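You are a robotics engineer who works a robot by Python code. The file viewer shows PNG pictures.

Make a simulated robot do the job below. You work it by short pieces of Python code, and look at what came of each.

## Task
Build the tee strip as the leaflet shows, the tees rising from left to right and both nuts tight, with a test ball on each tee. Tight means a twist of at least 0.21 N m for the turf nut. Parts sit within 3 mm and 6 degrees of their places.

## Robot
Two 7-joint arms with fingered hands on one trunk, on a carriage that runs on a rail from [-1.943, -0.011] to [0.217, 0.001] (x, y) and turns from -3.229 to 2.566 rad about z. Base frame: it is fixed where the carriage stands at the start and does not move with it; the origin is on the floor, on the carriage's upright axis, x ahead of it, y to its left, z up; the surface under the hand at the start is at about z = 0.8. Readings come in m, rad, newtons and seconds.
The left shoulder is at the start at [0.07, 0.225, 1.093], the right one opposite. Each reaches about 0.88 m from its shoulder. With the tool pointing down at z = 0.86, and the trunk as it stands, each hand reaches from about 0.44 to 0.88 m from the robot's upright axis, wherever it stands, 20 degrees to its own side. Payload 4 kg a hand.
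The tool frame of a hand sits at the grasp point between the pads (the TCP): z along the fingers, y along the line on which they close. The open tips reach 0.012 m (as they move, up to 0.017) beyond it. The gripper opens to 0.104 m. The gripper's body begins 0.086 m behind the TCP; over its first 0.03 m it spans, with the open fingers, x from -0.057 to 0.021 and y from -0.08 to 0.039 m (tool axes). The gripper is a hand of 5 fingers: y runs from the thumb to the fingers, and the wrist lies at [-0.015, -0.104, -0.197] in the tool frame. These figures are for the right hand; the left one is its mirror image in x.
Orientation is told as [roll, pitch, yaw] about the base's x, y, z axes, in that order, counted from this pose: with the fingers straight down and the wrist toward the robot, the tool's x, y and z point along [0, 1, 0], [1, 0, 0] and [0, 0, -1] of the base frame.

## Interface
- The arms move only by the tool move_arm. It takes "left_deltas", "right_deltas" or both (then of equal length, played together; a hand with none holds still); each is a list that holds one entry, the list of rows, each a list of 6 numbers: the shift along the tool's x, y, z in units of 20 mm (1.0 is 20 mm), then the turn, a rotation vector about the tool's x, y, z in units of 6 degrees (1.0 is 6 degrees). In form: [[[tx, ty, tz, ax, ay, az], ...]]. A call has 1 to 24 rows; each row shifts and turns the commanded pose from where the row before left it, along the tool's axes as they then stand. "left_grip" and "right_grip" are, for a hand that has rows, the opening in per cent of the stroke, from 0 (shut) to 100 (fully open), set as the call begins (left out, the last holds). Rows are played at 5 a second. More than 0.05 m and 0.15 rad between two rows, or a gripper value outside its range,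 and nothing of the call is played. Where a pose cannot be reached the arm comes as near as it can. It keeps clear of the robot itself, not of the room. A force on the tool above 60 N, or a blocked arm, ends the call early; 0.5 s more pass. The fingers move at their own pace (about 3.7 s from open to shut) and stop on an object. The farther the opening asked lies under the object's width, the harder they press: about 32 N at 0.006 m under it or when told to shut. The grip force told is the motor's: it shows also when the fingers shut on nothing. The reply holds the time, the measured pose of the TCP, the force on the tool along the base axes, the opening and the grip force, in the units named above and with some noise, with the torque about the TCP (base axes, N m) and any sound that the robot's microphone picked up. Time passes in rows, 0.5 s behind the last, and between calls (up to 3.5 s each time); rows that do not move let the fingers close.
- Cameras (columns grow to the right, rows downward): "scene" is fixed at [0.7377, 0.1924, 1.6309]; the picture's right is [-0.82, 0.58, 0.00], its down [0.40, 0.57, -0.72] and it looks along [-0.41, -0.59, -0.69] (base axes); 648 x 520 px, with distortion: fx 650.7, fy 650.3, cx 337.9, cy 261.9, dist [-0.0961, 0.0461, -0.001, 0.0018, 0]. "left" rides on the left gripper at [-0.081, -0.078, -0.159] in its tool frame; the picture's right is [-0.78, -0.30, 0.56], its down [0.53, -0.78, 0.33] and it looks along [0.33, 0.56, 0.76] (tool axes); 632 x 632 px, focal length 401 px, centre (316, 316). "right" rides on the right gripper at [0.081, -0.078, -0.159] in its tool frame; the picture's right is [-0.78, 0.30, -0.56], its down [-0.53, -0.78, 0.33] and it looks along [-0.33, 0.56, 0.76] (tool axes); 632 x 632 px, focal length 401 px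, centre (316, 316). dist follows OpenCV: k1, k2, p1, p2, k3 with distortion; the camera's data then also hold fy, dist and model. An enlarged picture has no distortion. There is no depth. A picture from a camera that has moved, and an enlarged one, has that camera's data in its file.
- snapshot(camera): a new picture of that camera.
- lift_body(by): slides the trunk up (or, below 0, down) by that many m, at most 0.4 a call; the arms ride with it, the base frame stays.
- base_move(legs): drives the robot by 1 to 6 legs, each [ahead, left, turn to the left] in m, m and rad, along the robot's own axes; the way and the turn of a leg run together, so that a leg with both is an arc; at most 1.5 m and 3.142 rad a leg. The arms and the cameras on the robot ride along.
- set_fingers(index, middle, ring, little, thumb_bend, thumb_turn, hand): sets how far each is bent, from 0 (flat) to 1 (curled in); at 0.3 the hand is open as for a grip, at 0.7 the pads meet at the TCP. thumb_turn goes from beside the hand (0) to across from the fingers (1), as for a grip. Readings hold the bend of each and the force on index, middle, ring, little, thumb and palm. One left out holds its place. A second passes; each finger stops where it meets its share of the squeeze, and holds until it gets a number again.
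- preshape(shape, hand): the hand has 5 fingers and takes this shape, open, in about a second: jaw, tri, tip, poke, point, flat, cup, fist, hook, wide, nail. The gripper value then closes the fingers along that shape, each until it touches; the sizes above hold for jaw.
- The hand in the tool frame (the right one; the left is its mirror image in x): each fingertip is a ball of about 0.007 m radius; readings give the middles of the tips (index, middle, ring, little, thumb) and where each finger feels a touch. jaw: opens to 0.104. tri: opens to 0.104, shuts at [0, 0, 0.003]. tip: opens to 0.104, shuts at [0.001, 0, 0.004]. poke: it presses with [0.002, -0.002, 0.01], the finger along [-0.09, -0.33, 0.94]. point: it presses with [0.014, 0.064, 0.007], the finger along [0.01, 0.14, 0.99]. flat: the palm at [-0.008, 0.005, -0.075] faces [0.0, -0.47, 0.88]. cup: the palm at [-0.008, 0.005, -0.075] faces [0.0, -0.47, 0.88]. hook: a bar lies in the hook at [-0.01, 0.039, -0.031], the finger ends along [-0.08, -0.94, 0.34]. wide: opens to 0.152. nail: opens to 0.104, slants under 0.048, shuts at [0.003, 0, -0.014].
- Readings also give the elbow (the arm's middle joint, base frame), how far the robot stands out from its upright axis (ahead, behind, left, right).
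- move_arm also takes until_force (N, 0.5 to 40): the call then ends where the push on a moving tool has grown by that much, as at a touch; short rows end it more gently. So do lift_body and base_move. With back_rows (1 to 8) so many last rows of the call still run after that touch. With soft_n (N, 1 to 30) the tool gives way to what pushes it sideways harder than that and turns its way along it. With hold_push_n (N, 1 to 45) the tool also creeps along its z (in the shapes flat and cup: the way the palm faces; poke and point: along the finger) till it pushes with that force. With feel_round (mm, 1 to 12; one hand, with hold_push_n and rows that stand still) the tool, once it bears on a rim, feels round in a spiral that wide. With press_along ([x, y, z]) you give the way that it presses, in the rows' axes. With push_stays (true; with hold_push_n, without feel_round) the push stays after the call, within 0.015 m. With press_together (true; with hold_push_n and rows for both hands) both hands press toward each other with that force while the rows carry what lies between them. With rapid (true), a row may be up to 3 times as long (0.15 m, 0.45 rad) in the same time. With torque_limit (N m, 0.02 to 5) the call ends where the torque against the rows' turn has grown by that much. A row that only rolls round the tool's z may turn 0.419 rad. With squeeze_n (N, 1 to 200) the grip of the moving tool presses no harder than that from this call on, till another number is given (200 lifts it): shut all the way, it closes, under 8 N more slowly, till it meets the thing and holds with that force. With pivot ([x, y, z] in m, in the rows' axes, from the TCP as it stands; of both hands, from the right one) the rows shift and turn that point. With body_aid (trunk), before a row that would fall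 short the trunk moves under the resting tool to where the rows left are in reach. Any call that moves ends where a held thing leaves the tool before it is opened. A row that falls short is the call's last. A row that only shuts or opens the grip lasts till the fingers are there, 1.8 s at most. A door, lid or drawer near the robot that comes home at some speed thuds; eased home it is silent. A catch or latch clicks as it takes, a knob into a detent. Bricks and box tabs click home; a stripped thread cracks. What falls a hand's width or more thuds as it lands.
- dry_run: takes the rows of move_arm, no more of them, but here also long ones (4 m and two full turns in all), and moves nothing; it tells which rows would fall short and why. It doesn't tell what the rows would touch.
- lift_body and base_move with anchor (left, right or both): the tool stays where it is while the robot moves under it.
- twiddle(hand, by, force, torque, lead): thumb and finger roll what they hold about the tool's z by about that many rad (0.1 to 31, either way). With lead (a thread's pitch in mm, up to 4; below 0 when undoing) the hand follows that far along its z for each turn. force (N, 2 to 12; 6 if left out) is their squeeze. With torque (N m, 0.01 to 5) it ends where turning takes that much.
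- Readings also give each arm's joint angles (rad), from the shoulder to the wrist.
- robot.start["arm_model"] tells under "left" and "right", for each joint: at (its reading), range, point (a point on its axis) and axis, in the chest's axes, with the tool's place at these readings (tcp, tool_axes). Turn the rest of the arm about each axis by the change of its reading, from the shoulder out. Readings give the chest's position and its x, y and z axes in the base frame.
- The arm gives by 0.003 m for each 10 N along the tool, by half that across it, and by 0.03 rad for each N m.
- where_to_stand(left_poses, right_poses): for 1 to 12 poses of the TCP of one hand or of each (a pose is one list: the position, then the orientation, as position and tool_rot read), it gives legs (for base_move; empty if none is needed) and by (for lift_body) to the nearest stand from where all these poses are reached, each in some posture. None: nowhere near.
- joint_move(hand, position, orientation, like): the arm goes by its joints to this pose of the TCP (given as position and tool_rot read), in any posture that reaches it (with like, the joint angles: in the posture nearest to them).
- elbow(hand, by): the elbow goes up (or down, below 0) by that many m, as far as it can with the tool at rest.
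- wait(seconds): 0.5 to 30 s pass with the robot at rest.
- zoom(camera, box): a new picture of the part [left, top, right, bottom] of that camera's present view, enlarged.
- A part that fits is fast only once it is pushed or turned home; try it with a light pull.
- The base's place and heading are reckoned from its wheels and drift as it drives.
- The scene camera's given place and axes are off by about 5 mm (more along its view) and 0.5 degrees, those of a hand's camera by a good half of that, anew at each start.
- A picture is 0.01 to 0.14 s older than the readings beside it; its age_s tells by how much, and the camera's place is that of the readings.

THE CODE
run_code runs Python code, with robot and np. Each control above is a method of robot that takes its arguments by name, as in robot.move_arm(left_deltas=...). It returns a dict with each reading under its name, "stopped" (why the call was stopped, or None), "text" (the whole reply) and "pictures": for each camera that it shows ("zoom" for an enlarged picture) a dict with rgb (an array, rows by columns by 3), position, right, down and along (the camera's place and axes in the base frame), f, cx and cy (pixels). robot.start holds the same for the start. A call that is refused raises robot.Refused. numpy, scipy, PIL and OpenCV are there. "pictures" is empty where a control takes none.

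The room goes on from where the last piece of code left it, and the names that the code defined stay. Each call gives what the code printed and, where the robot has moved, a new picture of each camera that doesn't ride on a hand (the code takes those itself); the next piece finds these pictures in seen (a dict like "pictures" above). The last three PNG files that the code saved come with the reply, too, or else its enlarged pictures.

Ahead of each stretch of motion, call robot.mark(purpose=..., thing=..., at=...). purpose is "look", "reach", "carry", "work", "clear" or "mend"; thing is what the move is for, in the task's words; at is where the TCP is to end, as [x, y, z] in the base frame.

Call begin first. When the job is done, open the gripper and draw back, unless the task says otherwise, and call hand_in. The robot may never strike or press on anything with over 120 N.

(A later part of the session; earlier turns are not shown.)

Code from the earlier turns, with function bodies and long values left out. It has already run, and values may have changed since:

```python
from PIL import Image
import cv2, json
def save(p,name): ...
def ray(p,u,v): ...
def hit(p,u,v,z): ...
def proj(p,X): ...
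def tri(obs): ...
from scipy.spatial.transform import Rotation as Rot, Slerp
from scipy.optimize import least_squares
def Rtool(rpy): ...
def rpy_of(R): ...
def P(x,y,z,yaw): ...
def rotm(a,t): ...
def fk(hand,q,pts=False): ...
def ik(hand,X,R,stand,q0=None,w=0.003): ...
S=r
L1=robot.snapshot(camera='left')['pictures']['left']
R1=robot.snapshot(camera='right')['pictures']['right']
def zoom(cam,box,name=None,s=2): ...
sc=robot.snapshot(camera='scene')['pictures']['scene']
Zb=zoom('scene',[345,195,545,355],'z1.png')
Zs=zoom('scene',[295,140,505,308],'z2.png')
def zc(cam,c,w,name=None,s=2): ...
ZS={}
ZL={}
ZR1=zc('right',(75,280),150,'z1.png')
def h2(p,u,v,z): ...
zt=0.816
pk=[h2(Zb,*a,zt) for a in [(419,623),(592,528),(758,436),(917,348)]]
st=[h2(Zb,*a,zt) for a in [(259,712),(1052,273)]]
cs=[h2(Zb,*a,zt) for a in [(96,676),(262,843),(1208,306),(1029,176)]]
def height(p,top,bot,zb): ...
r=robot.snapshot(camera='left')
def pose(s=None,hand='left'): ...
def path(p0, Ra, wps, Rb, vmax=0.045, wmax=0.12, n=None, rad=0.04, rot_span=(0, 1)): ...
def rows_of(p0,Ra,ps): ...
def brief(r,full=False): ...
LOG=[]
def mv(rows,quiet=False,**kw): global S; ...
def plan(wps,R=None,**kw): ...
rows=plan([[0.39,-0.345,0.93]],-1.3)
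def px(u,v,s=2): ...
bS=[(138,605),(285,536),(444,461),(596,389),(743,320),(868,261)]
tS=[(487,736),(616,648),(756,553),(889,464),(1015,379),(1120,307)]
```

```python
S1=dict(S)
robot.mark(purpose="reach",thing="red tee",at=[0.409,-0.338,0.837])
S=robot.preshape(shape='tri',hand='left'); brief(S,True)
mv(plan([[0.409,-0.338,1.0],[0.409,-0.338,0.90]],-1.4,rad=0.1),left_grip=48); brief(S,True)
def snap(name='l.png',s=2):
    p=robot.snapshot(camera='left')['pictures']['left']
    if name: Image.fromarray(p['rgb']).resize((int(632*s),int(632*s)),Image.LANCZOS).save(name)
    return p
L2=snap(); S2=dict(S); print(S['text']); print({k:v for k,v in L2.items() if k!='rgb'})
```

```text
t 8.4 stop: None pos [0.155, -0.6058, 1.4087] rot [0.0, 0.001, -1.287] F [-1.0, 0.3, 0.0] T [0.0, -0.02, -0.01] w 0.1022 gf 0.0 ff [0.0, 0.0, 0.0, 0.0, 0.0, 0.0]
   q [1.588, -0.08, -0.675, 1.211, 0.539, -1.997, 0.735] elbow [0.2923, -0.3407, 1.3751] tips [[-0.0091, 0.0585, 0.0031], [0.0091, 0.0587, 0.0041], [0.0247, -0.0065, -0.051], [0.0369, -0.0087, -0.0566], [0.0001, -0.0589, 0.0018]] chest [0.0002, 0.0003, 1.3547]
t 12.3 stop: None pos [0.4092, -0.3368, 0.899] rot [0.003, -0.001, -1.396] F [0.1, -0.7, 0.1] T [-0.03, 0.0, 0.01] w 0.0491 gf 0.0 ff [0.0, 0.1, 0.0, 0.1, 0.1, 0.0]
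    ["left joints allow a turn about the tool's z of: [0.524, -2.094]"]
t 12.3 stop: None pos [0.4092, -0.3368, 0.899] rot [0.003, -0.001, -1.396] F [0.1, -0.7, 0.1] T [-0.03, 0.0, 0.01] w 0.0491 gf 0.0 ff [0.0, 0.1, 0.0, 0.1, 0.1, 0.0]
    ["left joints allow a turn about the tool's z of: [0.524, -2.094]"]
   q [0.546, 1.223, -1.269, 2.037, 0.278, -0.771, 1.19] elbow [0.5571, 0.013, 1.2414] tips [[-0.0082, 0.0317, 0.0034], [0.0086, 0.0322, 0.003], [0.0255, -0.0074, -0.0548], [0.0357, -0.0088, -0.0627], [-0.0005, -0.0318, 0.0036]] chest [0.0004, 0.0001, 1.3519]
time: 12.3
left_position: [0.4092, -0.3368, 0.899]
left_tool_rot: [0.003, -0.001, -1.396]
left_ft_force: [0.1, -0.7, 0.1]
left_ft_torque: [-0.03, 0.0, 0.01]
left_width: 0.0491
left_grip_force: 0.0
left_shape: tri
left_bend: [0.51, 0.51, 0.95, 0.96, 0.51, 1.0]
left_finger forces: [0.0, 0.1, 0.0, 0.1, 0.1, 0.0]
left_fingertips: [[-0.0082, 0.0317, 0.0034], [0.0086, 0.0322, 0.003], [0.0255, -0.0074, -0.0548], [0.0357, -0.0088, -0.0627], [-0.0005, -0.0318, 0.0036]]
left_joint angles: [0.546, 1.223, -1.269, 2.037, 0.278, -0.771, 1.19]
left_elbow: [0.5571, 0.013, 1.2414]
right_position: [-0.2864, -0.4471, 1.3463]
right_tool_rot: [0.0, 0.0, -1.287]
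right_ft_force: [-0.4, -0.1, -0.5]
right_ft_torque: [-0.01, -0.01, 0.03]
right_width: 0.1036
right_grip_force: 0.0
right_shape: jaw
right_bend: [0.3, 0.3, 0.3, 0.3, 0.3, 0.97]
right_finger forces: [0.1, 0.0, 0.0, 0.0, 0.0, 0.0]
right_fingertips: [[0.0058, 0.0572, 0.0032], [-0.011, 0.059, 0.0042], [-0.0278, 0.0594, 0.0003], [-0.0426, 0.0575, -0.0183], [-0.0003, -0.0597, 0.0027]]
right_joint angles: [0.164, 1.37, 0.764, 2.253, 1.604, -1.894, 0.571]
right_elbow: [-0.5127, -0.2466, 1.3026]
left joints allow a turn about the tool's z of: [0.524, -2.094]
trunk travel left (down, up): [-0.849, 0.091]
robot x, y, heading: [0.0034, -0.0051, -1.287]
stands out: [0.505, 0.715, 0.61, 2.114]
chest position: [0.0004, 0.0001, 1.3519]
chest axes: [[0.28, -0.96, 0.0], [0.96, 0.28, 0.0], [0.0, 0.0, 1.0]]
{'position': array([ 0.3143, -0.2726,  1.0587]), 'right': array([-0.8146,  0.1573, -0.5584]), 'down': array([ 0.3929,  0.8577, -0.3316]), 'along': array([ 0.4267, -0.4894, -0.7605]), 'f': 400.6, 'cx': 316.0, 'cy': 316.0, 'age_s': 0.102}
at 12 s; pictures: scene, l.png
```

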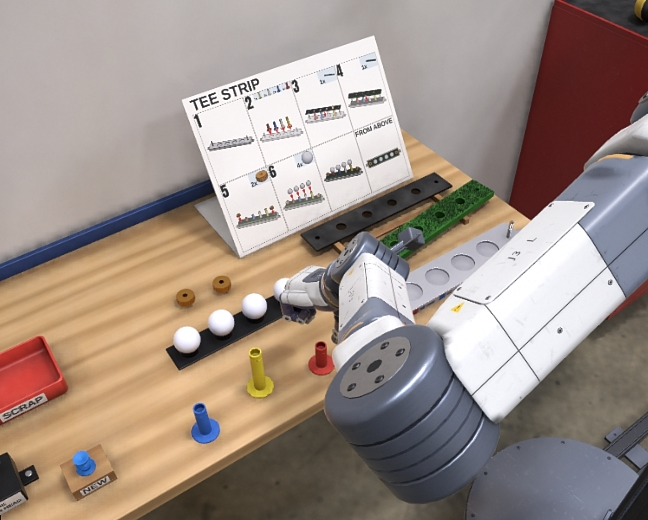

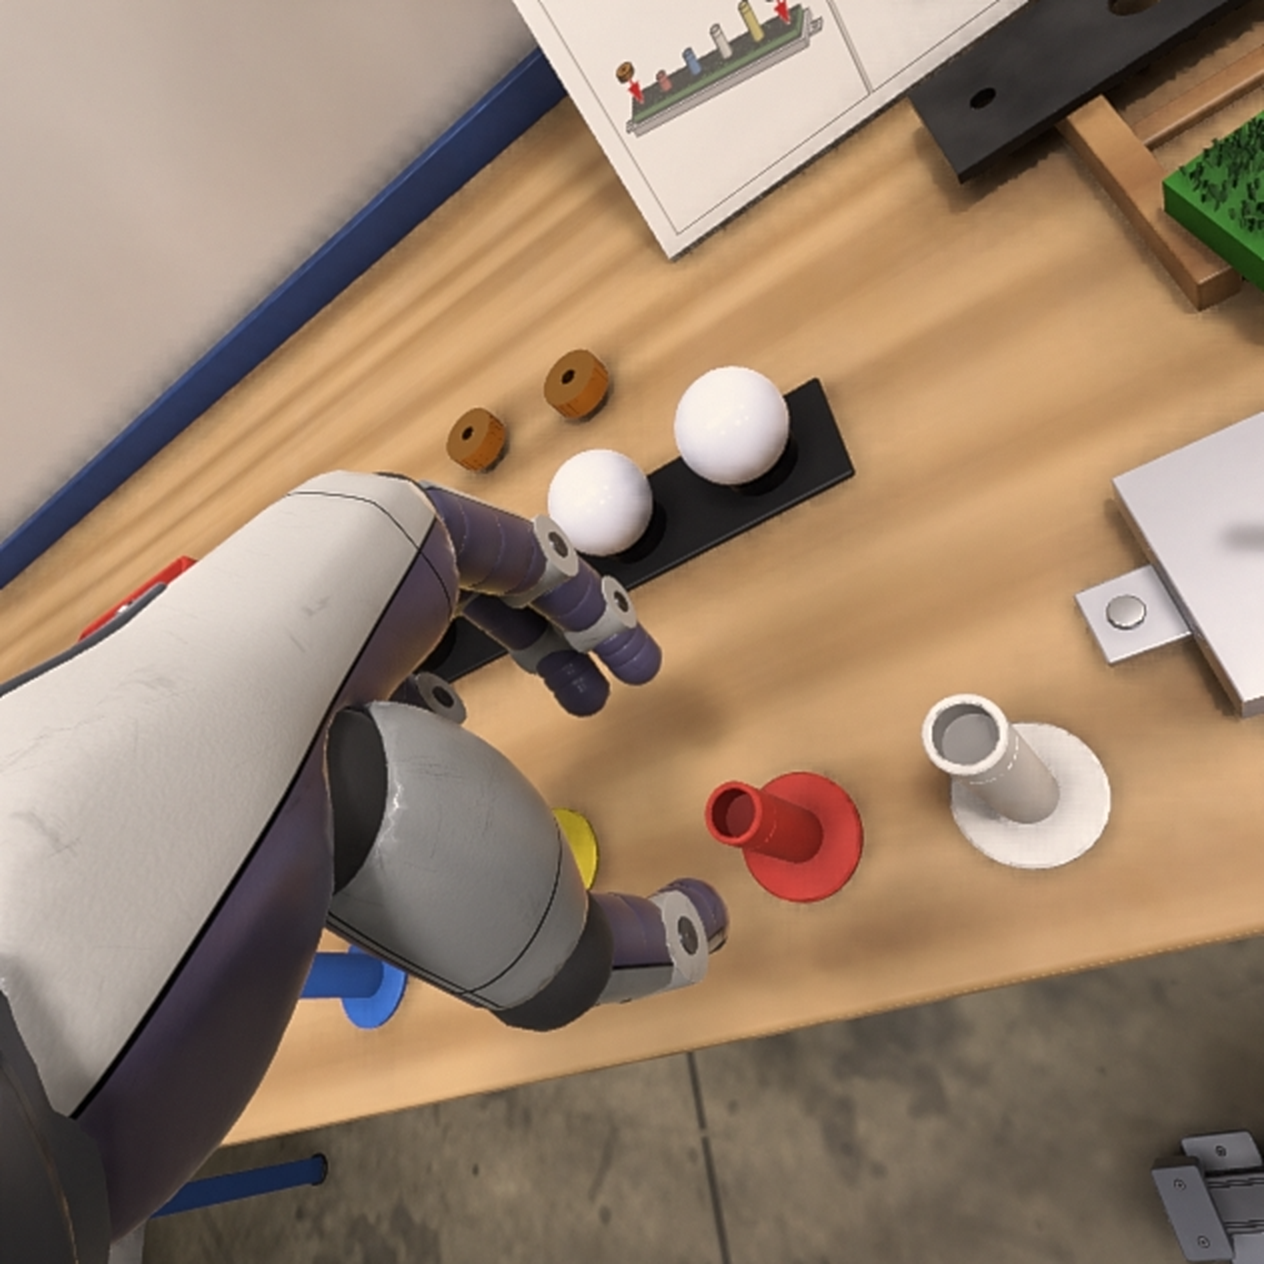

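```python
def overlay(p,curves,name,s=2,pts=None):
    im=cv2.resize(np.ascontiguousarray(p['rgb']),None,fx=s,fy=s,interpolation=cv2.INTER_CUBIC)
    for c in curves:
        uv=(proj(p,c)+.5)*s-.5
        for a in uv:
            if np.all(np.abs(a)<1e4): cv2.circle(im,(int(round(a[0]*16)),int(round(a[1]*16))),16,(0,255,255),-1,cv2.LINE_AA,4)
    if pts is not None:
        for a in (np.array(pts)+.5)*s-.5: cv2.circle(im,(int(round(a[0]*16)),int(round(a[1]*16))),20,(255,0,255),-1,cv2.LINE_AA,4)
    Image.fromarray(im).save(name)
def circ(c,r,n=(0,0,1),k=48,a0=0,a1=2*np.pi):
    n=np.array(n,float);n/=np.linalg.norm(n)
    a=np.array([1.,0,0]) if abs(n[0])<.9 else np.array([0,1.,0]); a=a-n*(a@n);a/=np.linalg.norm(a);b=np.cross(n,a)
    t=np.linspace(a0,a1,k,endpoint=False)
    return np.array(c)+r*(np.outer(np.cos(t),a)+np.outer(np.sin(t),b))
def sph(p,c,r,k=40):
    d=np.array(c)-p['position'];D=np.linalg.norm(d)
    return circ(np.array(c)-d*(r/D)**2,r*np.sqrt(1-(r/D)**2),d,k)
Z2a=zc('left',(350,395),190); Z2b=zc('left',(455,400),220,'z1.png'); Z2c=zc('left',(325,225),220); Z2d=zc('left',(540,90),184);Z2e=zc('left',(560,290),160)
p,R=pose()
tips=np.array(S['left_fingertips'])@R.T+p
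overlay(Z2a,[sph(Z2a,t,0.007) for t in tips[[0,1,4]]],'z0.png')
print('cam in tool',R.T@(L2['position']-p),R.T@L2['right'],R.T@L2['down'],R.T@L2['along'])
p1,R1_=pose(S1);print('cam in tool',R1_.T@(L1['position']-p1),R1_.T@L1['right'],R1_.T@L1['down'],R1_.T@L1['along'])
for dz in [0,.003,.006]:
    print(dz,'red',h2(L2,737,814,.85+dz),h2(L2,803,836,.8035+dz),'white',h2(L2,965,734,.875+dz),h2(L2,1030,795,.8035+dz))
print({k:v for k,v in Z2a.items() if k!='rgb'})
```

```text
cam in tool [-0.0818 -0.0796 -0.16  ] [-0.7765 -0.2971  0.5558] [ 0.5351 -0.7766  0.3324] [0.3328 0.5554 0.7621]
cam in tool [-0.0812 -0.0784 -0.1579] [-0.776  -0.2941  0.558 ] [ 0.5347 -0.7761  0.3344] [0.3347 0.5578 0.7595]
0 red [ 0.4084 -0.3357  0.85  ] [ 0.4078 -0.3357  0.8035] white [ 0.3389 -0.3286  0.875 ] [ 0.3379 -0.3274  0.8035]
0.003 red [ 0.407  -0.3348  0.853 ] [ 0.4067 -0.3349  0.8065] white [ 0.3385 -0.3277  0.878 ] [ 0.3376 -0.3268  0.8065]
0.006 red [ 0.4057 -0.3339  0.856 ] [ 0.4056 -0.3342  0.8095] white [ 0.3381 -0.3268  0.881 ] [ 0.3374 -0.3261  0.8095]
{'position': array([ 0.3143, -0.2726,  1.0587]), 'right': array([-0.8146,  0.1573, -0.5584]), 'down': array([ 0.3929,  0.8577, -0.3316]), 'along': array([ 0.4267, -0.4894, -0.7605]), 'f': 1332.4, 'cx': 202.9, 'cy': 53.2, 'age_s': 0.102}
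at 12 s; pictures: z1.png, z0.png
```

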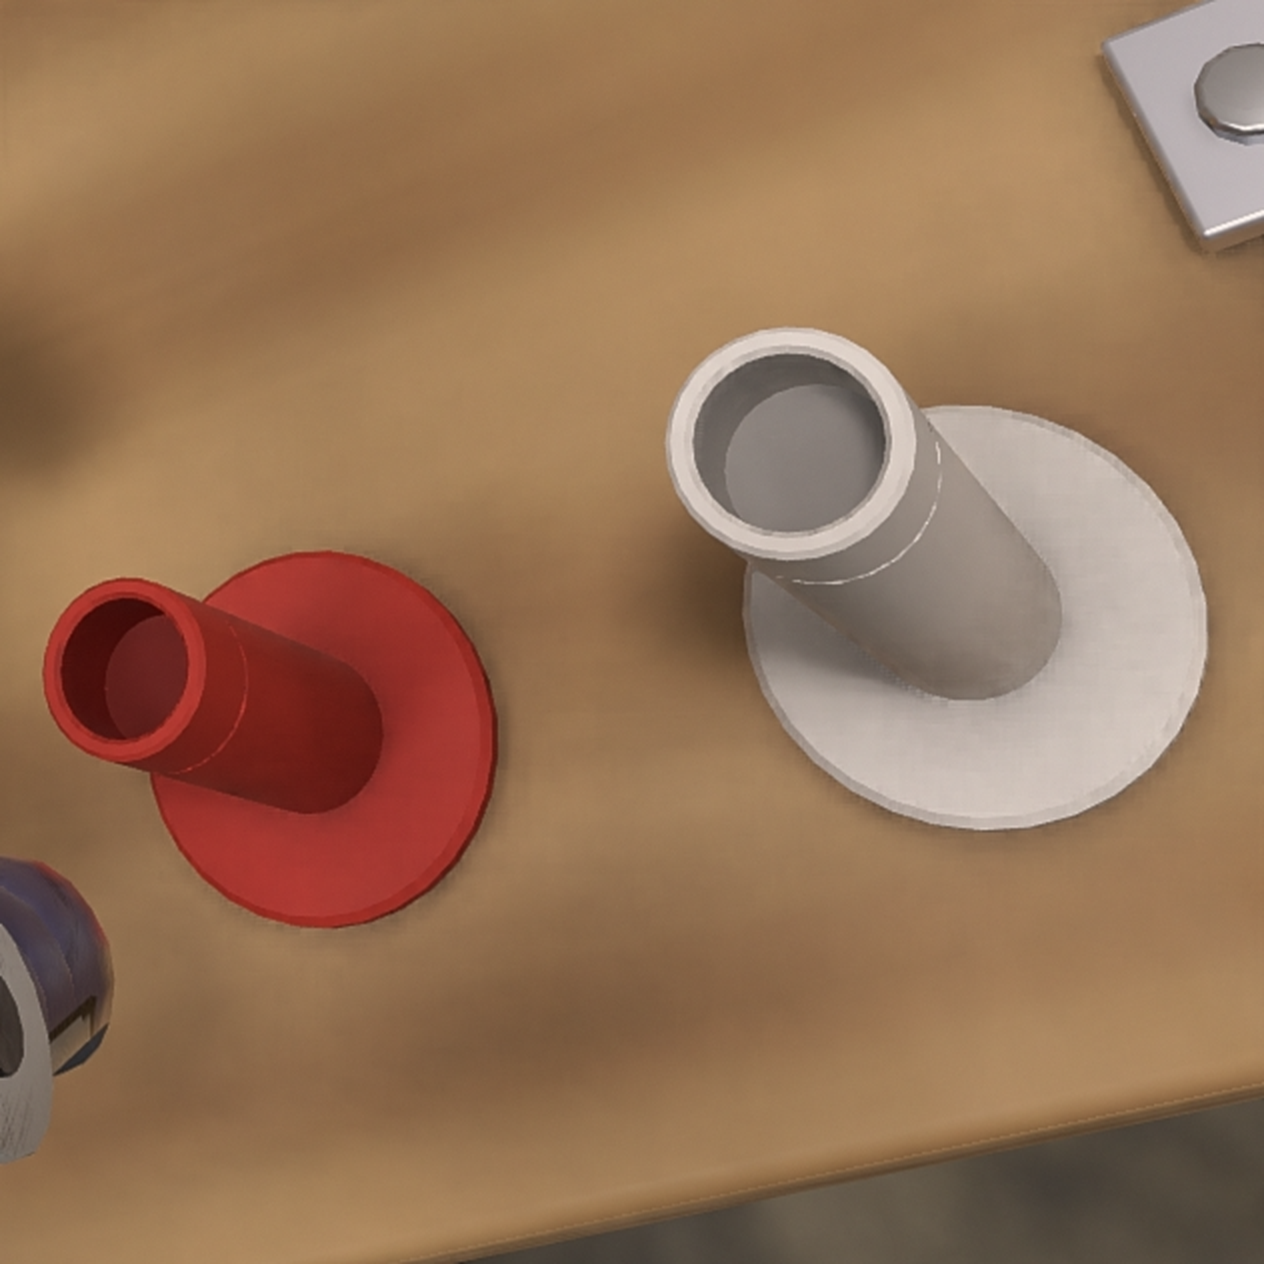

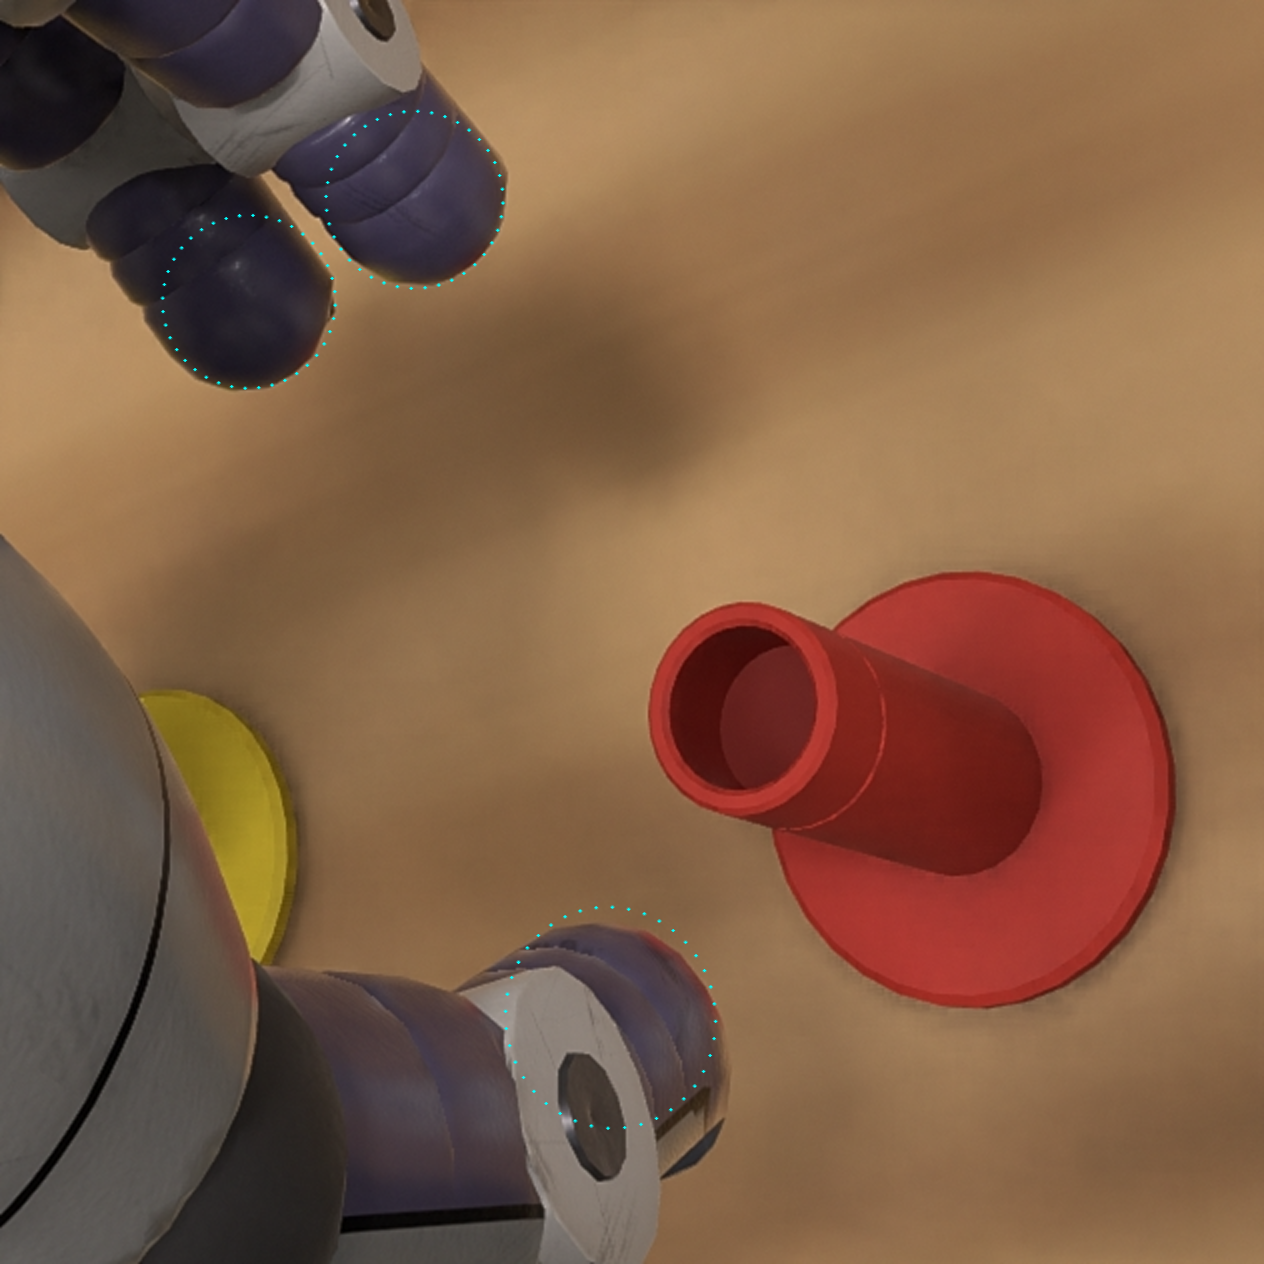

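```python
def meta(p): return {k:v for k,v in p.items() if k!='rgb'}
R2=robot.snapshot(camera='right')['pictures']['right']
print(meta(R1));print(meta(R2))
g=lambda p:cv2.cvtColor(p['rgb'],cv2.COLOR_RGB2GRAY).astype(np.float32)
print(cv2.phaseCorrelate(g(R1)[:256,:256],g(R2)[:256,:256]))
from scipy.ndimage import map_coordinates, gaussian_filter
def edges(p,X,T,rng=6,thr=4,ch=None,sign=0):
    # X: model points, T: tangents; returns found pixels, normals, strength
    if '_b' not in p: p['_b']=gaussian_filter(p['rgb'].astype(np.float32),(0.7,0.7,0))
    im=p['_b'];uv=proj(p,X);t=proj(p,X+T*1e-4)-uv;t/=np.linalg.norm(t,axis=1)[:,None];n=np.c_[t[:,1],-t[:,0]]
    s=np.arange(-rng-1,rng+1.01,0.25)
    prof=0
    for o in (-1.5,0,1.5):
        Q=uv[:,None,:]+s[None,:,None]*n[:,None,:]+o*t[:,None,:]
        prof=prof+np.stack([map_coordinates(im[...,c],[Q[...,1],Q[...,0]],order=1,mode='nearest') for c in range(3)],-1)/3
    d=(prof[:,4:]-prof[:,:-4]);ss=s[2:-2]
    m=np.linalg.norm(d,axis=2) if ch is None else (d@np.array(ch,float))
    if ch is not None: m=np.abs(m) if sign==0 else m*sign
    i=m.argmax(1);off=np.zeros(len(X));st=m[np.arange(len(X)),i]
    for k in range(len(X)):
        a,b=max(0,i[k]-5),min(len(ss),i[k]+6);w=np.maximum(m[k,a:b]-0.5*st[k],0)
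        off[k]=(w@ss[a:b])/max(w.sum(),1e-9)
    h,w=im.shape[:2]
    ok=(st>thr)&(np.abs(off)<rng)&(uv[:,0]>3)&(uv[:,0]<w-4)&(uv[:,1]>3)&(uv[:,1]<h-4)
    return uv+off[:,None]*n,n,ok
def tang(C): 
    T=np.roll(C,-1,0)-np.roll(C,1,0);return T/np.linalg.norm(T,axis=1)[:,None]
def fit(model,x0,pics,rngs=(10,5,2.5),prior=None,thr=4,fs=0.4):
    # model(x,p)-> (X,T); returns params, found points per picture
    x=np.array(x0,float)
    for rg in rngs:
        E=[edges(p,*model(x,p),rg,thr) for p in pics]
        def f(y):
            r=[(((proj(p,model(y,p)[0])-e[0])*e[1]).sum(1))[e[2]] for p,e in zip(pics,E)]
            r=np.concatenate(r); c=max(fs,rg/6); r=np.sign(r)*c*np.sqrt(np.log1p((r/c)**2))
            return r if prior is None else np.r_[r,prior(y)]
        s=least_squares(f,x,x_scale=1e-3);x=s.x
    res=np.concatenate([(((proj(p,model(x,p)[0])-e[0])*e[1]).sum(1))[e[2]] for p,e in zip(pics,E)])
    return x,E,(len(res),round(float(np.median(np.abs(res))),2),round(float(np.mean(np.abs(res)<1)),2))
def fitcirc(p,c,r,rngs=(8,4,2),n=(0,0,1),k=72):
    def m(x,p):
        C=circ([x[0],x[1],c[2]],x[2],n,k);return C,tang(C)
    x,E,q=fit(m,[c[0],c[1],r],[p],rngs)
    return np.array([x[0],x[1],c[2]]),x[2],q
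for nm,pp,uv,z,r in [('red top in',Z2a,(742,708),.85,.007),('red fl',Z2a,(972,790),.803,.021),('wh top in',Z2b,(791,443),.875,.007),('wh fl',Z2b,(975,617),.803,.021),('s red top',ZS['tees1'],(419,524),.85,.007),('s red fl',ZS['tees1'],(427,747),.803,.021),('s wh top',ZS['tees1'],(895,195),.875,.007),('s wh fl',ZS['tees1'],(884,547),.803,.021)]:
    c,rr,q=fitcirc(pp,h2(pp,*uv,z),r,(4,3,2)); print(nm,c,round(rr*1000,2),q)
```

```text
{'position': array([-0.2324, -0.3474,  1.5046]), 'right': array([-0.665 , -0.4999,  0.5549]), 'down': array([-0.7288,  0.5967, -0.3359]), 'along': array([-0.1631, -0.6278, -0.7612]), 'f': 400.6, 'cx': 316.0, 'cy': 316.0, 'age_s': 0.132}
{'position': array([-0.2302, -0.3473,  1.5052]), 'right': array([-0.6619, -0.5024,  0.5563]), 'down': array([-0.731 ,  0.5965, -0.3312]), 'along': array([-0.1654, -0.6259, -0.7622]), 'f': 400.6, 'cx': 316.0, 'cy': 316.0, 'age_s': 0.105}
((-0.4713569141917162, -1.0908870864341509), 0.9591518193483353)
red top in [ 0.4094 -0.3364  0.85  ] 7.1 (72, 0.21, 0.94)
red fl [ 0.4091 -0.3361  0.803 ] 21.39 (61, 0.51, 0.8)
wh top in [ 0.3391 -0.3287  0.875 ] 7.04 (66, 0.07, 0.94)
wh fl [ 0.3389 -0.3285  0.803 ] 21.29 (59, 0.13, 1.0)
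s red top [ 0.3998 -0.333   0.85  ] 6.93 (72, 0.06, 1.0)
s red fl [ 0.3993 -0.3336  0.803 ] 20.92 (61, 0.12, 0.87)
s wh top [ 0.3306 -0.3255  0.875 ] 6.92 (72, 0.07, 1.0)
s wh fl [ 0.3298 -0.3261  0.803 ] 20.91 (62, 0.12, 1.0)
at 12 s; pictures: none, as the robot has not moved
```

```python
HT=dict(red=.05,blue=.062,white=.075,yellow=.088); PX=dict(red=.093,blue=.031,white=-.031,yellow=-.093)
M=dict(zt=np.array([0.803]),plate=np.array([.0990+.008,-.3665-.002,0.002]),black=np.array([.097+.008,-.5745,0.002]),turf=np.array([.0533+.008,-.4787,0.137]),
  red=np.array([.4075,-.335]),white=np.array([.3385,-.3275]),yellow=np.array([.509,-.355]),blue=np.array([.613,-.337]),
  ball1=np.array([.569,-.479]),ball2=np.array([.507,-.479]),ball3=np.array([.445,-.479]),ball4=np.array([.383,-.479]),nut1=np.array([.52,-.58]),nut2=np.array([.455,-.573]),
  hp=np.array([.015]),hb=np.array([.016]),ht=np.array([.025]),hball=np.array([.033]),hn=np.array([.017]),rp=np.array([.0218]),rh=np.array([.010,.0102]),rs=np.array([.0047,.0048]),pl=np.array([.175,.0353]),sl=np.array([.168,.028]),rn=np.array([.004,.015]),rb=np.array([.02135]),rf=np.array([.021,.0028]),ri=np.array([.007]),hs=np.array([.0385,.0028]))
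def C_(c,r,k=40,n=(0,0,1)):
    C=circ(c,r,n,k);return C,tang(C)
def L_(a,b,k):
    a=np.array(a,float);b=np.array(b,float);t=(np.arange(k)+.5)/k
    return a+np.outer(t,b-a),np.tile((b-a)/np.linalg.norm(b-a),(k,1))
def cat(L): return np.concatenate([a for a,b in L]),np.concatenate([b for a,b in L])
def rect(a,b,z=0,k=60): return [L_([-a,b,z],[a,b,z],k),L_([-a,-b,z],[a,-b,z],k),L_([a,-b,z],[a,b,z],k//3),L_([-a,-b,z],[-a,b,z],k//3)]
def tf(XT,o,R): return XT[0]@R.T+o,XT[1]@R.T
def strip_local(M,i): return cat(rect(*M['sl'])+[C_([x,0,0],M['rh'][i],32) for x in PX.values()]+[C_([x,0,0],M['rs'][i],20) for x in (.148,-.148)])
Rz=lambda a:rotm([0,0,1],a)
def onplate(x,y=0,z=0,M_=None):
    m=M if M_ is None else M_
    return np.array([*m['plate'][:2],m['zt'][0]+m['hp'][0]])+Rz(m['plate'][2])@np.array([x,y,z])
def geom(M,n,p):
    zt=M['zt'][0]
    if n=='plate': return tf(cat(rect(*M['pl'])),onplate(0,0,0,M),Rz(M[n][2]))
    if n=='studs': return cat([C_(onplate(x,0,M['hs'][0],M),M['hs'][1],20) for x in (.148,-.148)])
    if n.startswith('pk_'): return C_(onplate(PX[n[3:]],0,0,M),M['rp'][0],48)
    if n=='black': return tf(strip_local(M,0),[*M[n][:2],zt+M['hb'][0]],Rz(M[n][2]))
    if n=='turf': return tf(strip_local(M,1),[*M[n][:2],zt+M['ht'][0]],Rz(M[n][2]))
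    if n in HT: return cat([C_([*M[n],zt+HT[n]],M['ri'][0],32),C_([*M[n],zt+M['rf'][1]],M['rf'][0],48)])
    if n.startswith('ball'):
        C=sph(p,[*M[n],zt+M['hball'][0]],M['rb'][0]);return C,tang(C)
    if n.startswith('nut'): return cat([C_([*M[n],zt+M['hn'][0]],M['rn'][0],24),C_([*M[n],zt+M['hn'][0]],M['rn'][1],40)])
    return EXTRA[n](M,p)
EXTRA={}
def camR(p):
    A=np.c_[p['right'],p['down'],p['along']];u,s,v=np.linalg.svd(A);return u@v
def corr(p,d):
    # picture with the pose corrected by d (world shift, world rotation vector)
    if '_b' not in p: p['_b']=gaussian_filter(p['rgb'].astype(np.float32),(0.7,0.7,0))
    if '_R' not in p: p['_R']=camR(p)
    q=dict(p);R=Rot.from_rotvec(d[3:]).as_matrix()@p['_R']
    q['position']=p['position']+d[:3];q['right'],q['down'],q['along']=R.T;q['_R']=R;return q
# start from hand-picked points
V={k:np.zeros(6) for k in ['sc','L1','L2']}
def stp(n,x,y): return lambda M:np.array([*M[n][:2],M['zt'][0]+M['hb' if n=='black' else 'ht'][0]])+Rz(M[n][2])@np.array([x,y,0])
plp=lambda x,y,z=0:(lambda M:onplate(x,y,z,M))
top=lambda n:(lambda M:np.array([*M[n],M['zt'][0]+HT[n]]))
flg=lambda n:(lambda M:np.array([*M[n],M['zt'][0]+.003]))
bl=lambda n:(lambda M:np.array([*M[n],M['zt'][0]+M['hball'][0]]))
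nt=lambda n:(lambda M:np.array([*M[n],M['zt'][0]+M['hn'][0]]))
XS=[.148,.093,.031,-.031,-.093,-.148]
O=[]
for x,a,b in zip(XS,bS,tS): O+=[('sc',Zs,px(*a),stp('black',x,0)),('sc',Zs,px(*b),stp('turf',x,0))]
for x,a in zip(XS,[(259,712),(419,623),(592,528),(758,436),(917,348),(1052,273)]): O.append(('sc',Zb,px(*a),plp(x,0)))
for (x,y),a in zip([(.175,-.0353),(.175,.0353),(-.175,.0353),(-.175,-.0353)],[(96,676),(262,843),(1208,306),(1029,176)]): O.append(('sc',Zb,px(*a),plp(x,y)))
O+=[('sc',ZS['tees1'],px(419,524),top('red')),('sc',ZS['tees1'],px(427,747),flg('red')),('sc',ZS['tees1'],px(895,195),top('white')),('sc',ZS['tees1'],px(884,547),flg('white')),
 ('sc',ZS['nuts'],px(412,460),nt('nut1')),('sc',ZS['nuts'],px(848,299),nt('nut2')),('sc',ZS['nuts'],px(844,785),bl('ball2')),('sc',sc,(186.5,340),bl('ball1')),('sc',sc,(254,306.5),bl('ball3')),('sc',sc,(285.5,290.5),bl('ball4')),('sc',sc,(199,408),top('blue')),('sc',sc,(255,353),top('yellow'))]
for x,a in zip(XS,[(137,384),(364,364),(644,338),(951,310)]): O.append(('L1',ZL['strips'],px(*a),stp('black',x,0)))
for x,a in zip(XS,[(451,918),(711,879),(1029,831)]): O.append(('L1',ZL['strips'],px(*a),stp('turf',x,0)))
O+=[('L1',ZL['strips'],px(195,1191),plp(.175,-.0353)),('L1',L1,(399,551),bl('ball4')),('L1',L1,(309,553),bl('ball1'))]
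O+=[('L2',Z2a,px(742,708),top('red')),('L2',Z2a,px(972,790),flg('red')),('L2',Z2b,px(791,443),top('white')),('L2',Z2b,px(975,617),flg('white')),('L2',L2,px(983,98),stp('black',.148,0)),('L2',L2,px(1163,179),stp('turf',.168,-.028)),('L2',L2,px(1113,480),plp(.175,-.0353)),('L2',L2,px(1243,704),plp(.175,.0353)),('L2',L2,px(731,424),bl('ball4')),('L2',L2,px(600,502),bl('ball3')),('L2',L2,px(568,376),nt('nut2')),('L2',L2,px(467,433),nt('nut1'))]
def pack(D,ks): return np.concatenate([D[k] for k in ks]) if ks else np.zeros(0)
def unpack(D,ks,x):
    D=dict(D);i=0
    for k in ks: n=len(D[k]);D[k]=x[i:i+n];i+=n
    return D,i
mk=['zt','plate','black','turf','red','white','yellow','blue','ball1','ball2','ball3','ball4','nut1','nut2','hball','hn'];vk=['sc','L1','L2']
sig={'sc':np.r_[[.01]*3,[.01]*3]}
def f(x):
    m,i=unpack(M,mk,x);v,_=unpack(V,vk,x[i:])
    r=[proj(corr(p,v[k]),fn(m))-uv for k,p,uv,fn in O]
    return np.r_[np.concatenate(r)/0.8,np.concatenate([v[k]/sig.get(k,np.r_[[.0015]*3,[.004]*3]) for k in vk])]
s=least_squares(f,np.r_[pack(M,mk),pack(V,vk)],x_scale=1e-3,loss='soft_l1')
M,i=unpack(M,mk,s.x);V,_=unpack(V,vk,s.x[i:])
print({k:M[k] for k in mk},V,np.abs(s.fun).max(),np.abs(s.fun).mean())
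```

```text
{'zt': array([0.8051]), 'plate': array([ 0.1079, -0.3671,  0.004 ]), 'black': array([ 0.1081, -0.5728,  0.0025]), 'turf': array([ 0.063 , -0.4787,  0.1372]), 'red': array([ 0.4076, -0.3347]), 'white': array([ 0.3385, -0.3268]), 'yellow': array([ 0.5093, -0.353 ]), 'blue': array([ 0.6145, -0.3329]), 'ball1': array([ 0.5686, -0.4809]), 'ball2': array([ 0.5057, -0.4805]), 'ball3': array([ 0.4442, -0.4812]), 'ball4': array([ 0.3821, -0.482 ]), 'nut1': array([ 0.5243, -0.5823]), 'nut2': array([ 0.4573, -0.5746]), 'hball': array([0.0294]), 'hn': array([0.0163])} {'sc': array([ 0.003 , -0.0058,  0.0129,  0.007 , -0.0071,  0.0004]), 'L1': array([-0.0002, -0.0001,  0.0003,  0.0035,  0.0003,  0.0034]), 'L2': array([ 0.0001,  0.0002, -0.0005, -0.0015, -0.0025, -0.0021])} 4.200175056167552 0.5815057144388887
at 12 s; pictures: none, as the robot has not moved
```

```python
def handmask(p,uv):
    # True where the left hand's body covers the picture
    if p.get('cam')=='scene' or abs(p['position'][2]-1.635)<0.03 and p['position'][0]>0.7: return np.zeros(len(uv),bool)
    u=(uv[:,0]-p['cx'])/p['f']*400.6+316;v=(uv[:,1]-p['cy'])/p['f']*400.6+316
    poly=np.array([(0,335),(145,240),(170,230),(215,235),(235,280),(225,330),(240,360),(280,405),(300,450),(305,490),(280,520),(240,510),(170,480),(110,580),(50,632),(0,632)],np.float32)
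    return np.array([cv2.pointPolygonTest(poly,(float(a),float(b)),False)>=0 for a,b in zip(u,v)])
def bundle(obs,mk,vk,rngs=(4,2.5,1.5),prior=None,thr=6,commit=True,verbose=True):
    # obs: (view, picture, [objects])
    global M,V
    m,v=dict(M),dict(V);M0=dict(M)
    for rg in rngs:
        E=[]
        for k,p,ns in obs:
            q=corr(p,v[k])
            for n in ns:
                X,T=geom(m,n,q);front=((X-q['position'])@q['along'])>0.03
                e,nn,ok=edges(q,X,T,rg,thr);ok&=front;ok&=~handmask(q,e)
                if ok.sum()>3: E.append((k,p,n,e,nn,ok))
        def res(m,v):
            out=[];cq={};cg={}
            for k,p,n,e,nn,ok in E:
                if id(p) not in cq: cq[id(p)]=corr(p,v[k])
                q=cq[id(p)]
                if (n,k) not in cg: cg[(n,k)]=geom(m,n,q)[0]
                out.append(((proj(q,cg[(n,k)][ok])-e[ok])*nn[ok]).sum(1))
            return out
        c=max(0.3,rg/6)
        def f(x):
            m2,i=unpack(m,mk,x);v2,_=unpack(v,vk,x[i:])
            r=np.concatenate(res(m2,v2));r=np.sign(r)*c*np.sqrt(np.log1p((r/c)**2))/0.8
            pr=[v2[k]/sig.get(k,np.r_[[.0015]*3,[.004]*3]) for k in vk]+[(m2[k]-M0[k])/0.02 for k in mk]
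            if prior: pr.append(prior(m2,v2))
            return np.r_[r,np.concatenate(pr)]
        s=least_squares(f,np.r_[pack(m,mk),pack(v,vk)],x_scale=1e-3,max_nfev=12)
        m,i=unpack(m,mk,s.x);v,_=unpack(v,vk,s.x[i:])
    rr=res(m,v)
    if verbose: print(' '.join(f"{e[0]}/{e[2]}:{len(r)},{np.median(np.abs(r)):.2f}" for e,r in zip(E,rr)))
    if commit: M,V=m,v
    if verbose: print({k:m[k] for k in mk},{k:v[k] for k in vk})
    return m,v
PK=['pk_'+k for k in HT];BL=['ball1','ball2','ball3','ball4']
OB=[('sc',ZS['baseL'],['plate','studs']+PK[:2]),('sc',ZS['baseR'],['plate','studs']+PK[2:]),('sc',ZS['blackL'],['black']),('sc',ZS['blackR'],['black']),('sc',ZS['turfL'],['turf']),('sc',ZS['turfR'],['turf']),('sc',ZS['tees1'],['red','white']),('sc',ZS['yellow'],['yellow']),('sc',ZS['blue'],['blue']),('sc',ZS['nuts'],['nut1','nut2']),('sc',ZS['ballsL'],BL[:2]),('sc',ZS['ballsR'],BL[2:]),
 ('L1',ZL['strips'],['black','turf','plate']),('L1',ZL['balls'],['ball1','ball2','ball4']),('L2',Z2a,['yellow']),('L2',Z2b,['red','white']),('L2',Z2c,['ball3','ball4','nut1','nut2']),('L2',Z2d,['black','turf']),('L2',Z2e,['plate'])]
import time;t0=time.time()
bundle(OB,list(M.keys()),['sc','L1','L2'],rngs=(4,2))
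print(time.time()-t0)
def show(k,p,ns,name,s=2):
    q=corr(p,V[k]);overlay(q,[geom(M,n,q)[0] for n in ns],name,s)
show('sc',ZS['baseL'],['plate','studs','turf','white']+PK,'z0.png');show('L2',L2,['plate','turf','black','white','red','yellow','blue','nut1','nut2']+BL,'z1.png')
```

```text
sc/plate:83,0.47 sc/studs:18,0.06 sc/pk_red:48,0.19 sc/pk_blue:46,0.17 sc/plate:90,0.19 sc/studs:19,0.08 sc/pk_white:43,0.39 sc/pk_yellow:43,0.27 sc/black:203,0.10 sc/black:173,0.12 sc/turf:204,0.12 sc/turf:210,0.15 sc/red:69,0.10 sc/white:73,0.09 sc/yellow:72,0.11 sc/blue:73,0.11 sc/nut1:61,0.11 sc/nut2:60,0.11 sc/ball1:40,0.14 sc/ball2:40,0.16 sc/ball3:40,0.11 sc/ball4:40,0.07 L1/black:228,0.10 L1/turf:164,0.08 L1/plate:38,0.07 L1/ball1:40,0.10 L1/ball2:40,0.24 L1/ball4:40,0.15 L2/yellow:14,0.10 L2/red:68,0.19 L2/white:73,0.16 L2/ball3:37,0.08 L2/ball4:40,0.11 L2/nut1:61,0.20 L2/nut2:61,0.16 L2/black:73,0.09 L2/turf:20,0.05 L2/plate:27,0.27
{'zt': array([0.803]), 'plate': array([ 0.1083, -0.3681,  0.0024]), 'black': array([ 0.1087, -0.5733,  0.0025]), 'turf': array([ 0.0634, -0.4794,  0.1371]), 'red': array([ 0.4084, -0.3366]), 'white': array([ 0.3388, -0.3289]), 'yellow': array([ 0.5099, -0.3557]), 'blue': array([ 0.6157, -0.3344]), 'ball1': array([ 0.5687, -0.482 ]), 'ball2': array([ 0.5067, -0.4822]), 'ball3': array([ 0.4446, -0.4823]), 'ball4': array([ 0.3826, -0.4825]), 'nut1': array([ 0.5249, -0.5847]), 'nut2': array([ 0.4578, -0.5769]), 'hp': array([0.0162]), 'hb': array([0.0194]), 'ht': array([0.0274]), 'hball': array([0.0307]), 'hn': array([0.0174]), 'rp': array([0.0218]), 'rh': array([0.01, 0.01]), 'rs': array([0.0047, 0.0046]), 'pl': array([0.1743, 0.0359]), 'sl': array([0.168, 0.028]), 'rn': array([0.0042, 0.0155]), 'rb': array([0.0214]), 'rf': array([0.021 , 0.0034]), 'ri':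 array([0.0069]), 'hs': array([0.0395, 0.003 ])} {'sc': array([ 0.0068, -0.0029,  0.0101,  0.0024, -0.0051, -0.0009]), 'L1': array([-0.0002,  0.0011, -0.0002,  0.0012, -0.0006,  0.0033]), 'L2': array([ 0.0001, -0.001 ,  0.    , -0.0003, -0.0005, -0.0002])}
11.019507884979248
at 12 s; pictures: z0.png, z1.png
```

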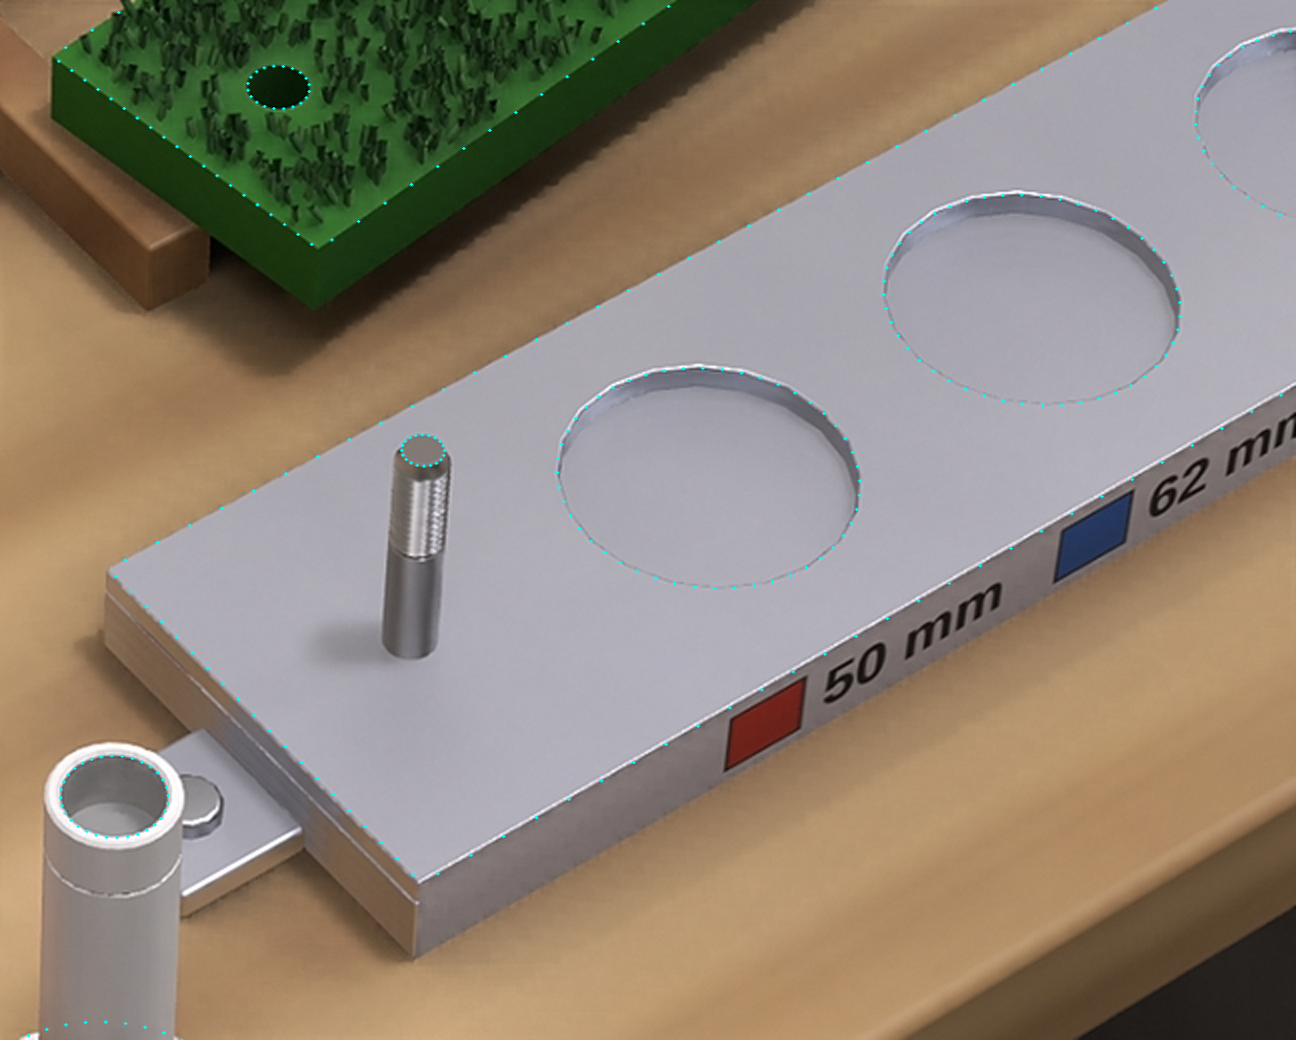

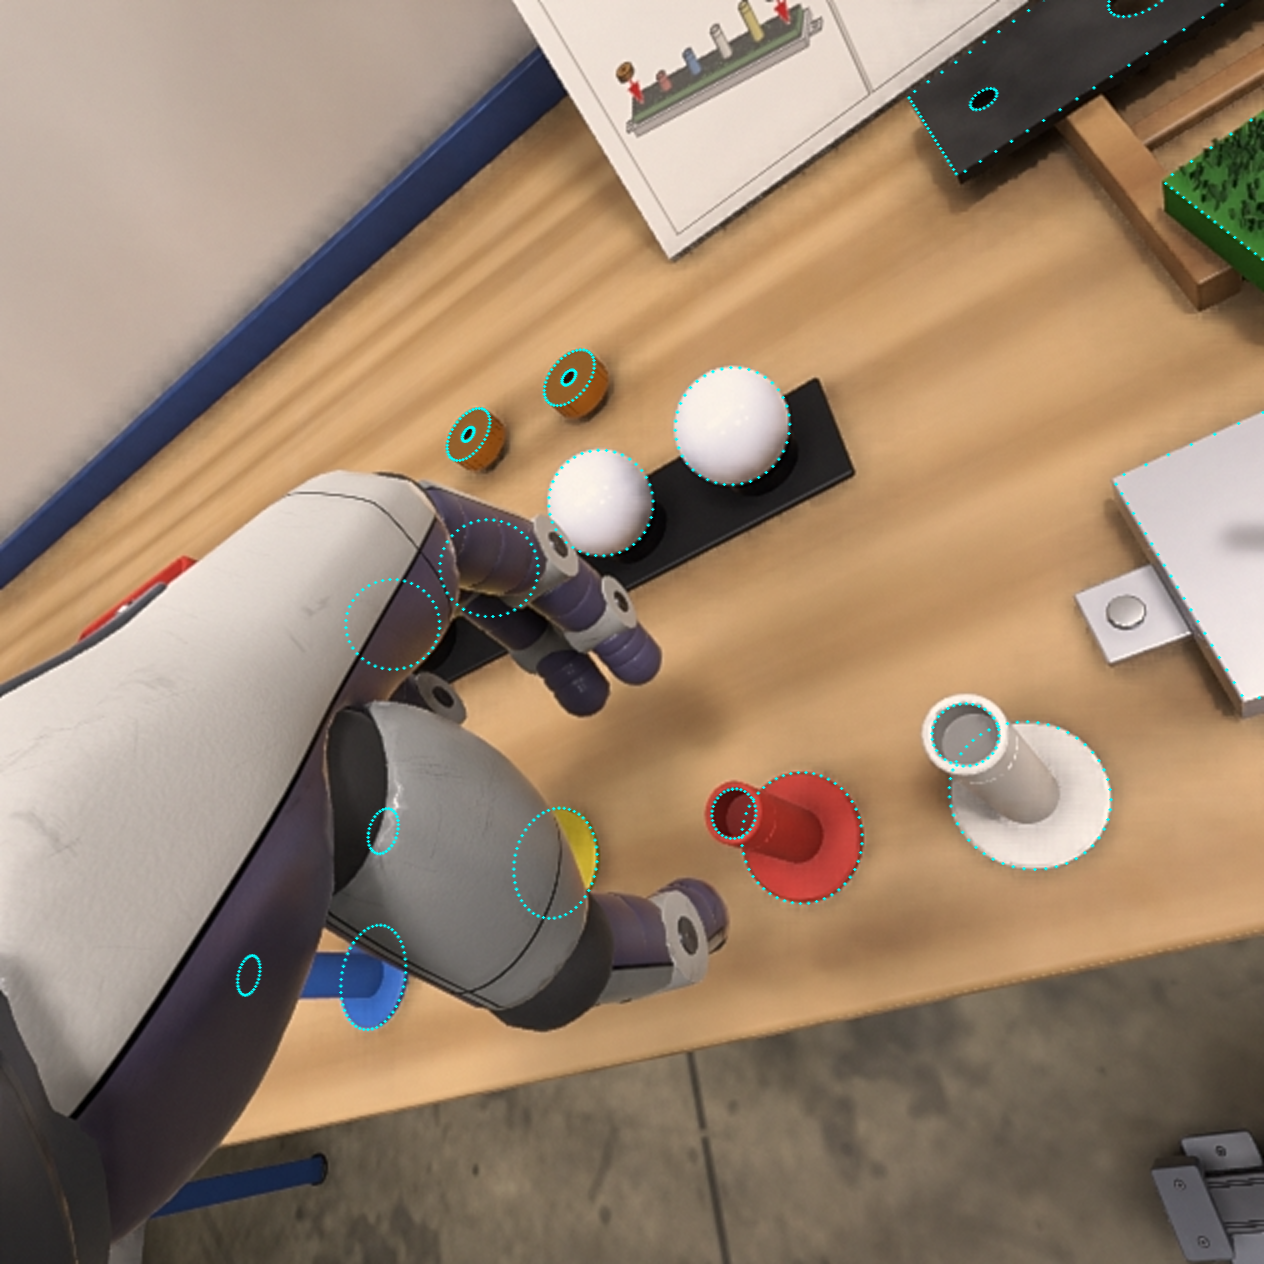

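```python
MP=np.array([-0.0812,-0.0783,-0.1588]);MR=camR(dict(right=[-0.7763,-0.296,0.5565],down=[0.5347,-0.777,0.3325],along=[0.3338,0.5555,0.7615]))
def tcp_of(q):
    R=camR(q)@MR.T;return q['position']-R@MP,R
EST=tcp_of(corr(L2,V['L2']));print(EST[0],rpy_of(EST[1]))
def RR(R):
    if np.ndim(R)==0: return Rtool([0,0,R])
    if np.ndim(R)==1: return Rtool(R)
    return R
def go(wps,R=None,pk={},tail=0,dry=False,**kw):
    # moves from the estimated pose EST through way points
    global EST
    p,Ra=EST;R=Ra if R is None else RR(R)
    rows=rows_of(p,Ra,path(p,Ra,wps,R,**pk))+[[0]*6]*tail
    if dry: print(len(rows),robot.dry_run(left_deltas=[rows])['text']);return
    r=mv(rows,**kw)
    EST=(np.array(wps[-1],float),R)
    if r['stopped'] or np.linalg.norm(pose()[0]-EST[0])>0.006: print('  (estimate reset to reading)');EST=pose()
    return r
def grip(g,n=1,**kw): return mv([[0]*6]*n,left_grip=g,**kw)
ZT=M['zt'][0]
go([[*M['red'],ZT+0.0395]],-1.4,dict(vmax=0.02),left_grip=30)
grip(0,squeeze_n=8);brief(S,True)
L3=snap(None);Z3=zc('left',(335,390),150,'z0.png')
```

```text
[ 0.4084 -0.3368  0.9002] [ 0.0027 -0.0008 -1.3971]
t 13.9 stop: None pos [0.4077, -0.3366, 0.8424] rot [-0.001, -0.002, -1.407] F [0.1, 0.4, -0.8] T [0.01, 0.0, -0.01] w 0.0313 gf 0.1 ff [0.1, 0.0, 0.0, 0.0, 0.0, 0.0]
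    ["left joints allow a turn about the tool's z of: [0.524, -2.443]"]
t 15.9 stop: None pos [0.4079, -0.3365, 0.8426] rot [0.001, -0.002, -1.407] F [-0.6, 0.0, -0.3] T [-0.01, 0.0, -0.03] w 0.0105 gf 5.8 ff [2.2, 2.7, 0.0, 0.0, 4.7, 0.0]
    ['left_mean force: [-0.22, -0.03, 0.24]', 'left_touch: [[-0.0056, 0.0063, 0.0039], [0.0058, 0.0073, 0.0034], -, -, [0.0013, -0.0097, 0.0029]]', 'right_mean force: [-0.13, 0.17, 0.08]', "left joints allow a turn about the tool's z of: [0.524, -2.443]"]
t 15.9 stop: None pos [0.4079, -0.3365, 0.8426] rot [0.001, -0.002, -1.407] F [-0.6, 0.0, -0.3] T [-0.01, 0.0, -0.03] w 0.0105 gf 5.8 ff [2.2, 2.7, 0.0, 0.0, 4.7, 0.0]
    ['left_mean force: [-0.22, -0.03, 0.24]', 'left_touch: [[-0.0056, 0.0063, 0.0039], [0.0058, 0.0073, 0.0034], -, -, [0.0013, -0.0097, 0.0029]]', 'right_mean force: [-0.13, 0.17, 0.08]', "left joints allow a turn about the tool's z of: [0.524, -2.443]"]
   q [0.487, 1.124, -1.304, 1.874, 0.148, -0.681, 1.25] elbow [0.5452, 0.0002, 1.2127] tips [[-0.0089, 0.01, 0.0032], [0.0088, 0.0121, 0.0035], [0.0239, -0.0068, -0.0599], [0.0356, -0.0071, -0.0659], [0.0006, -0.0144, 0.0028]] chest [0.0005, -0.0002, 1.3543]
at 16 s; pictures: scene, z0.png
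```

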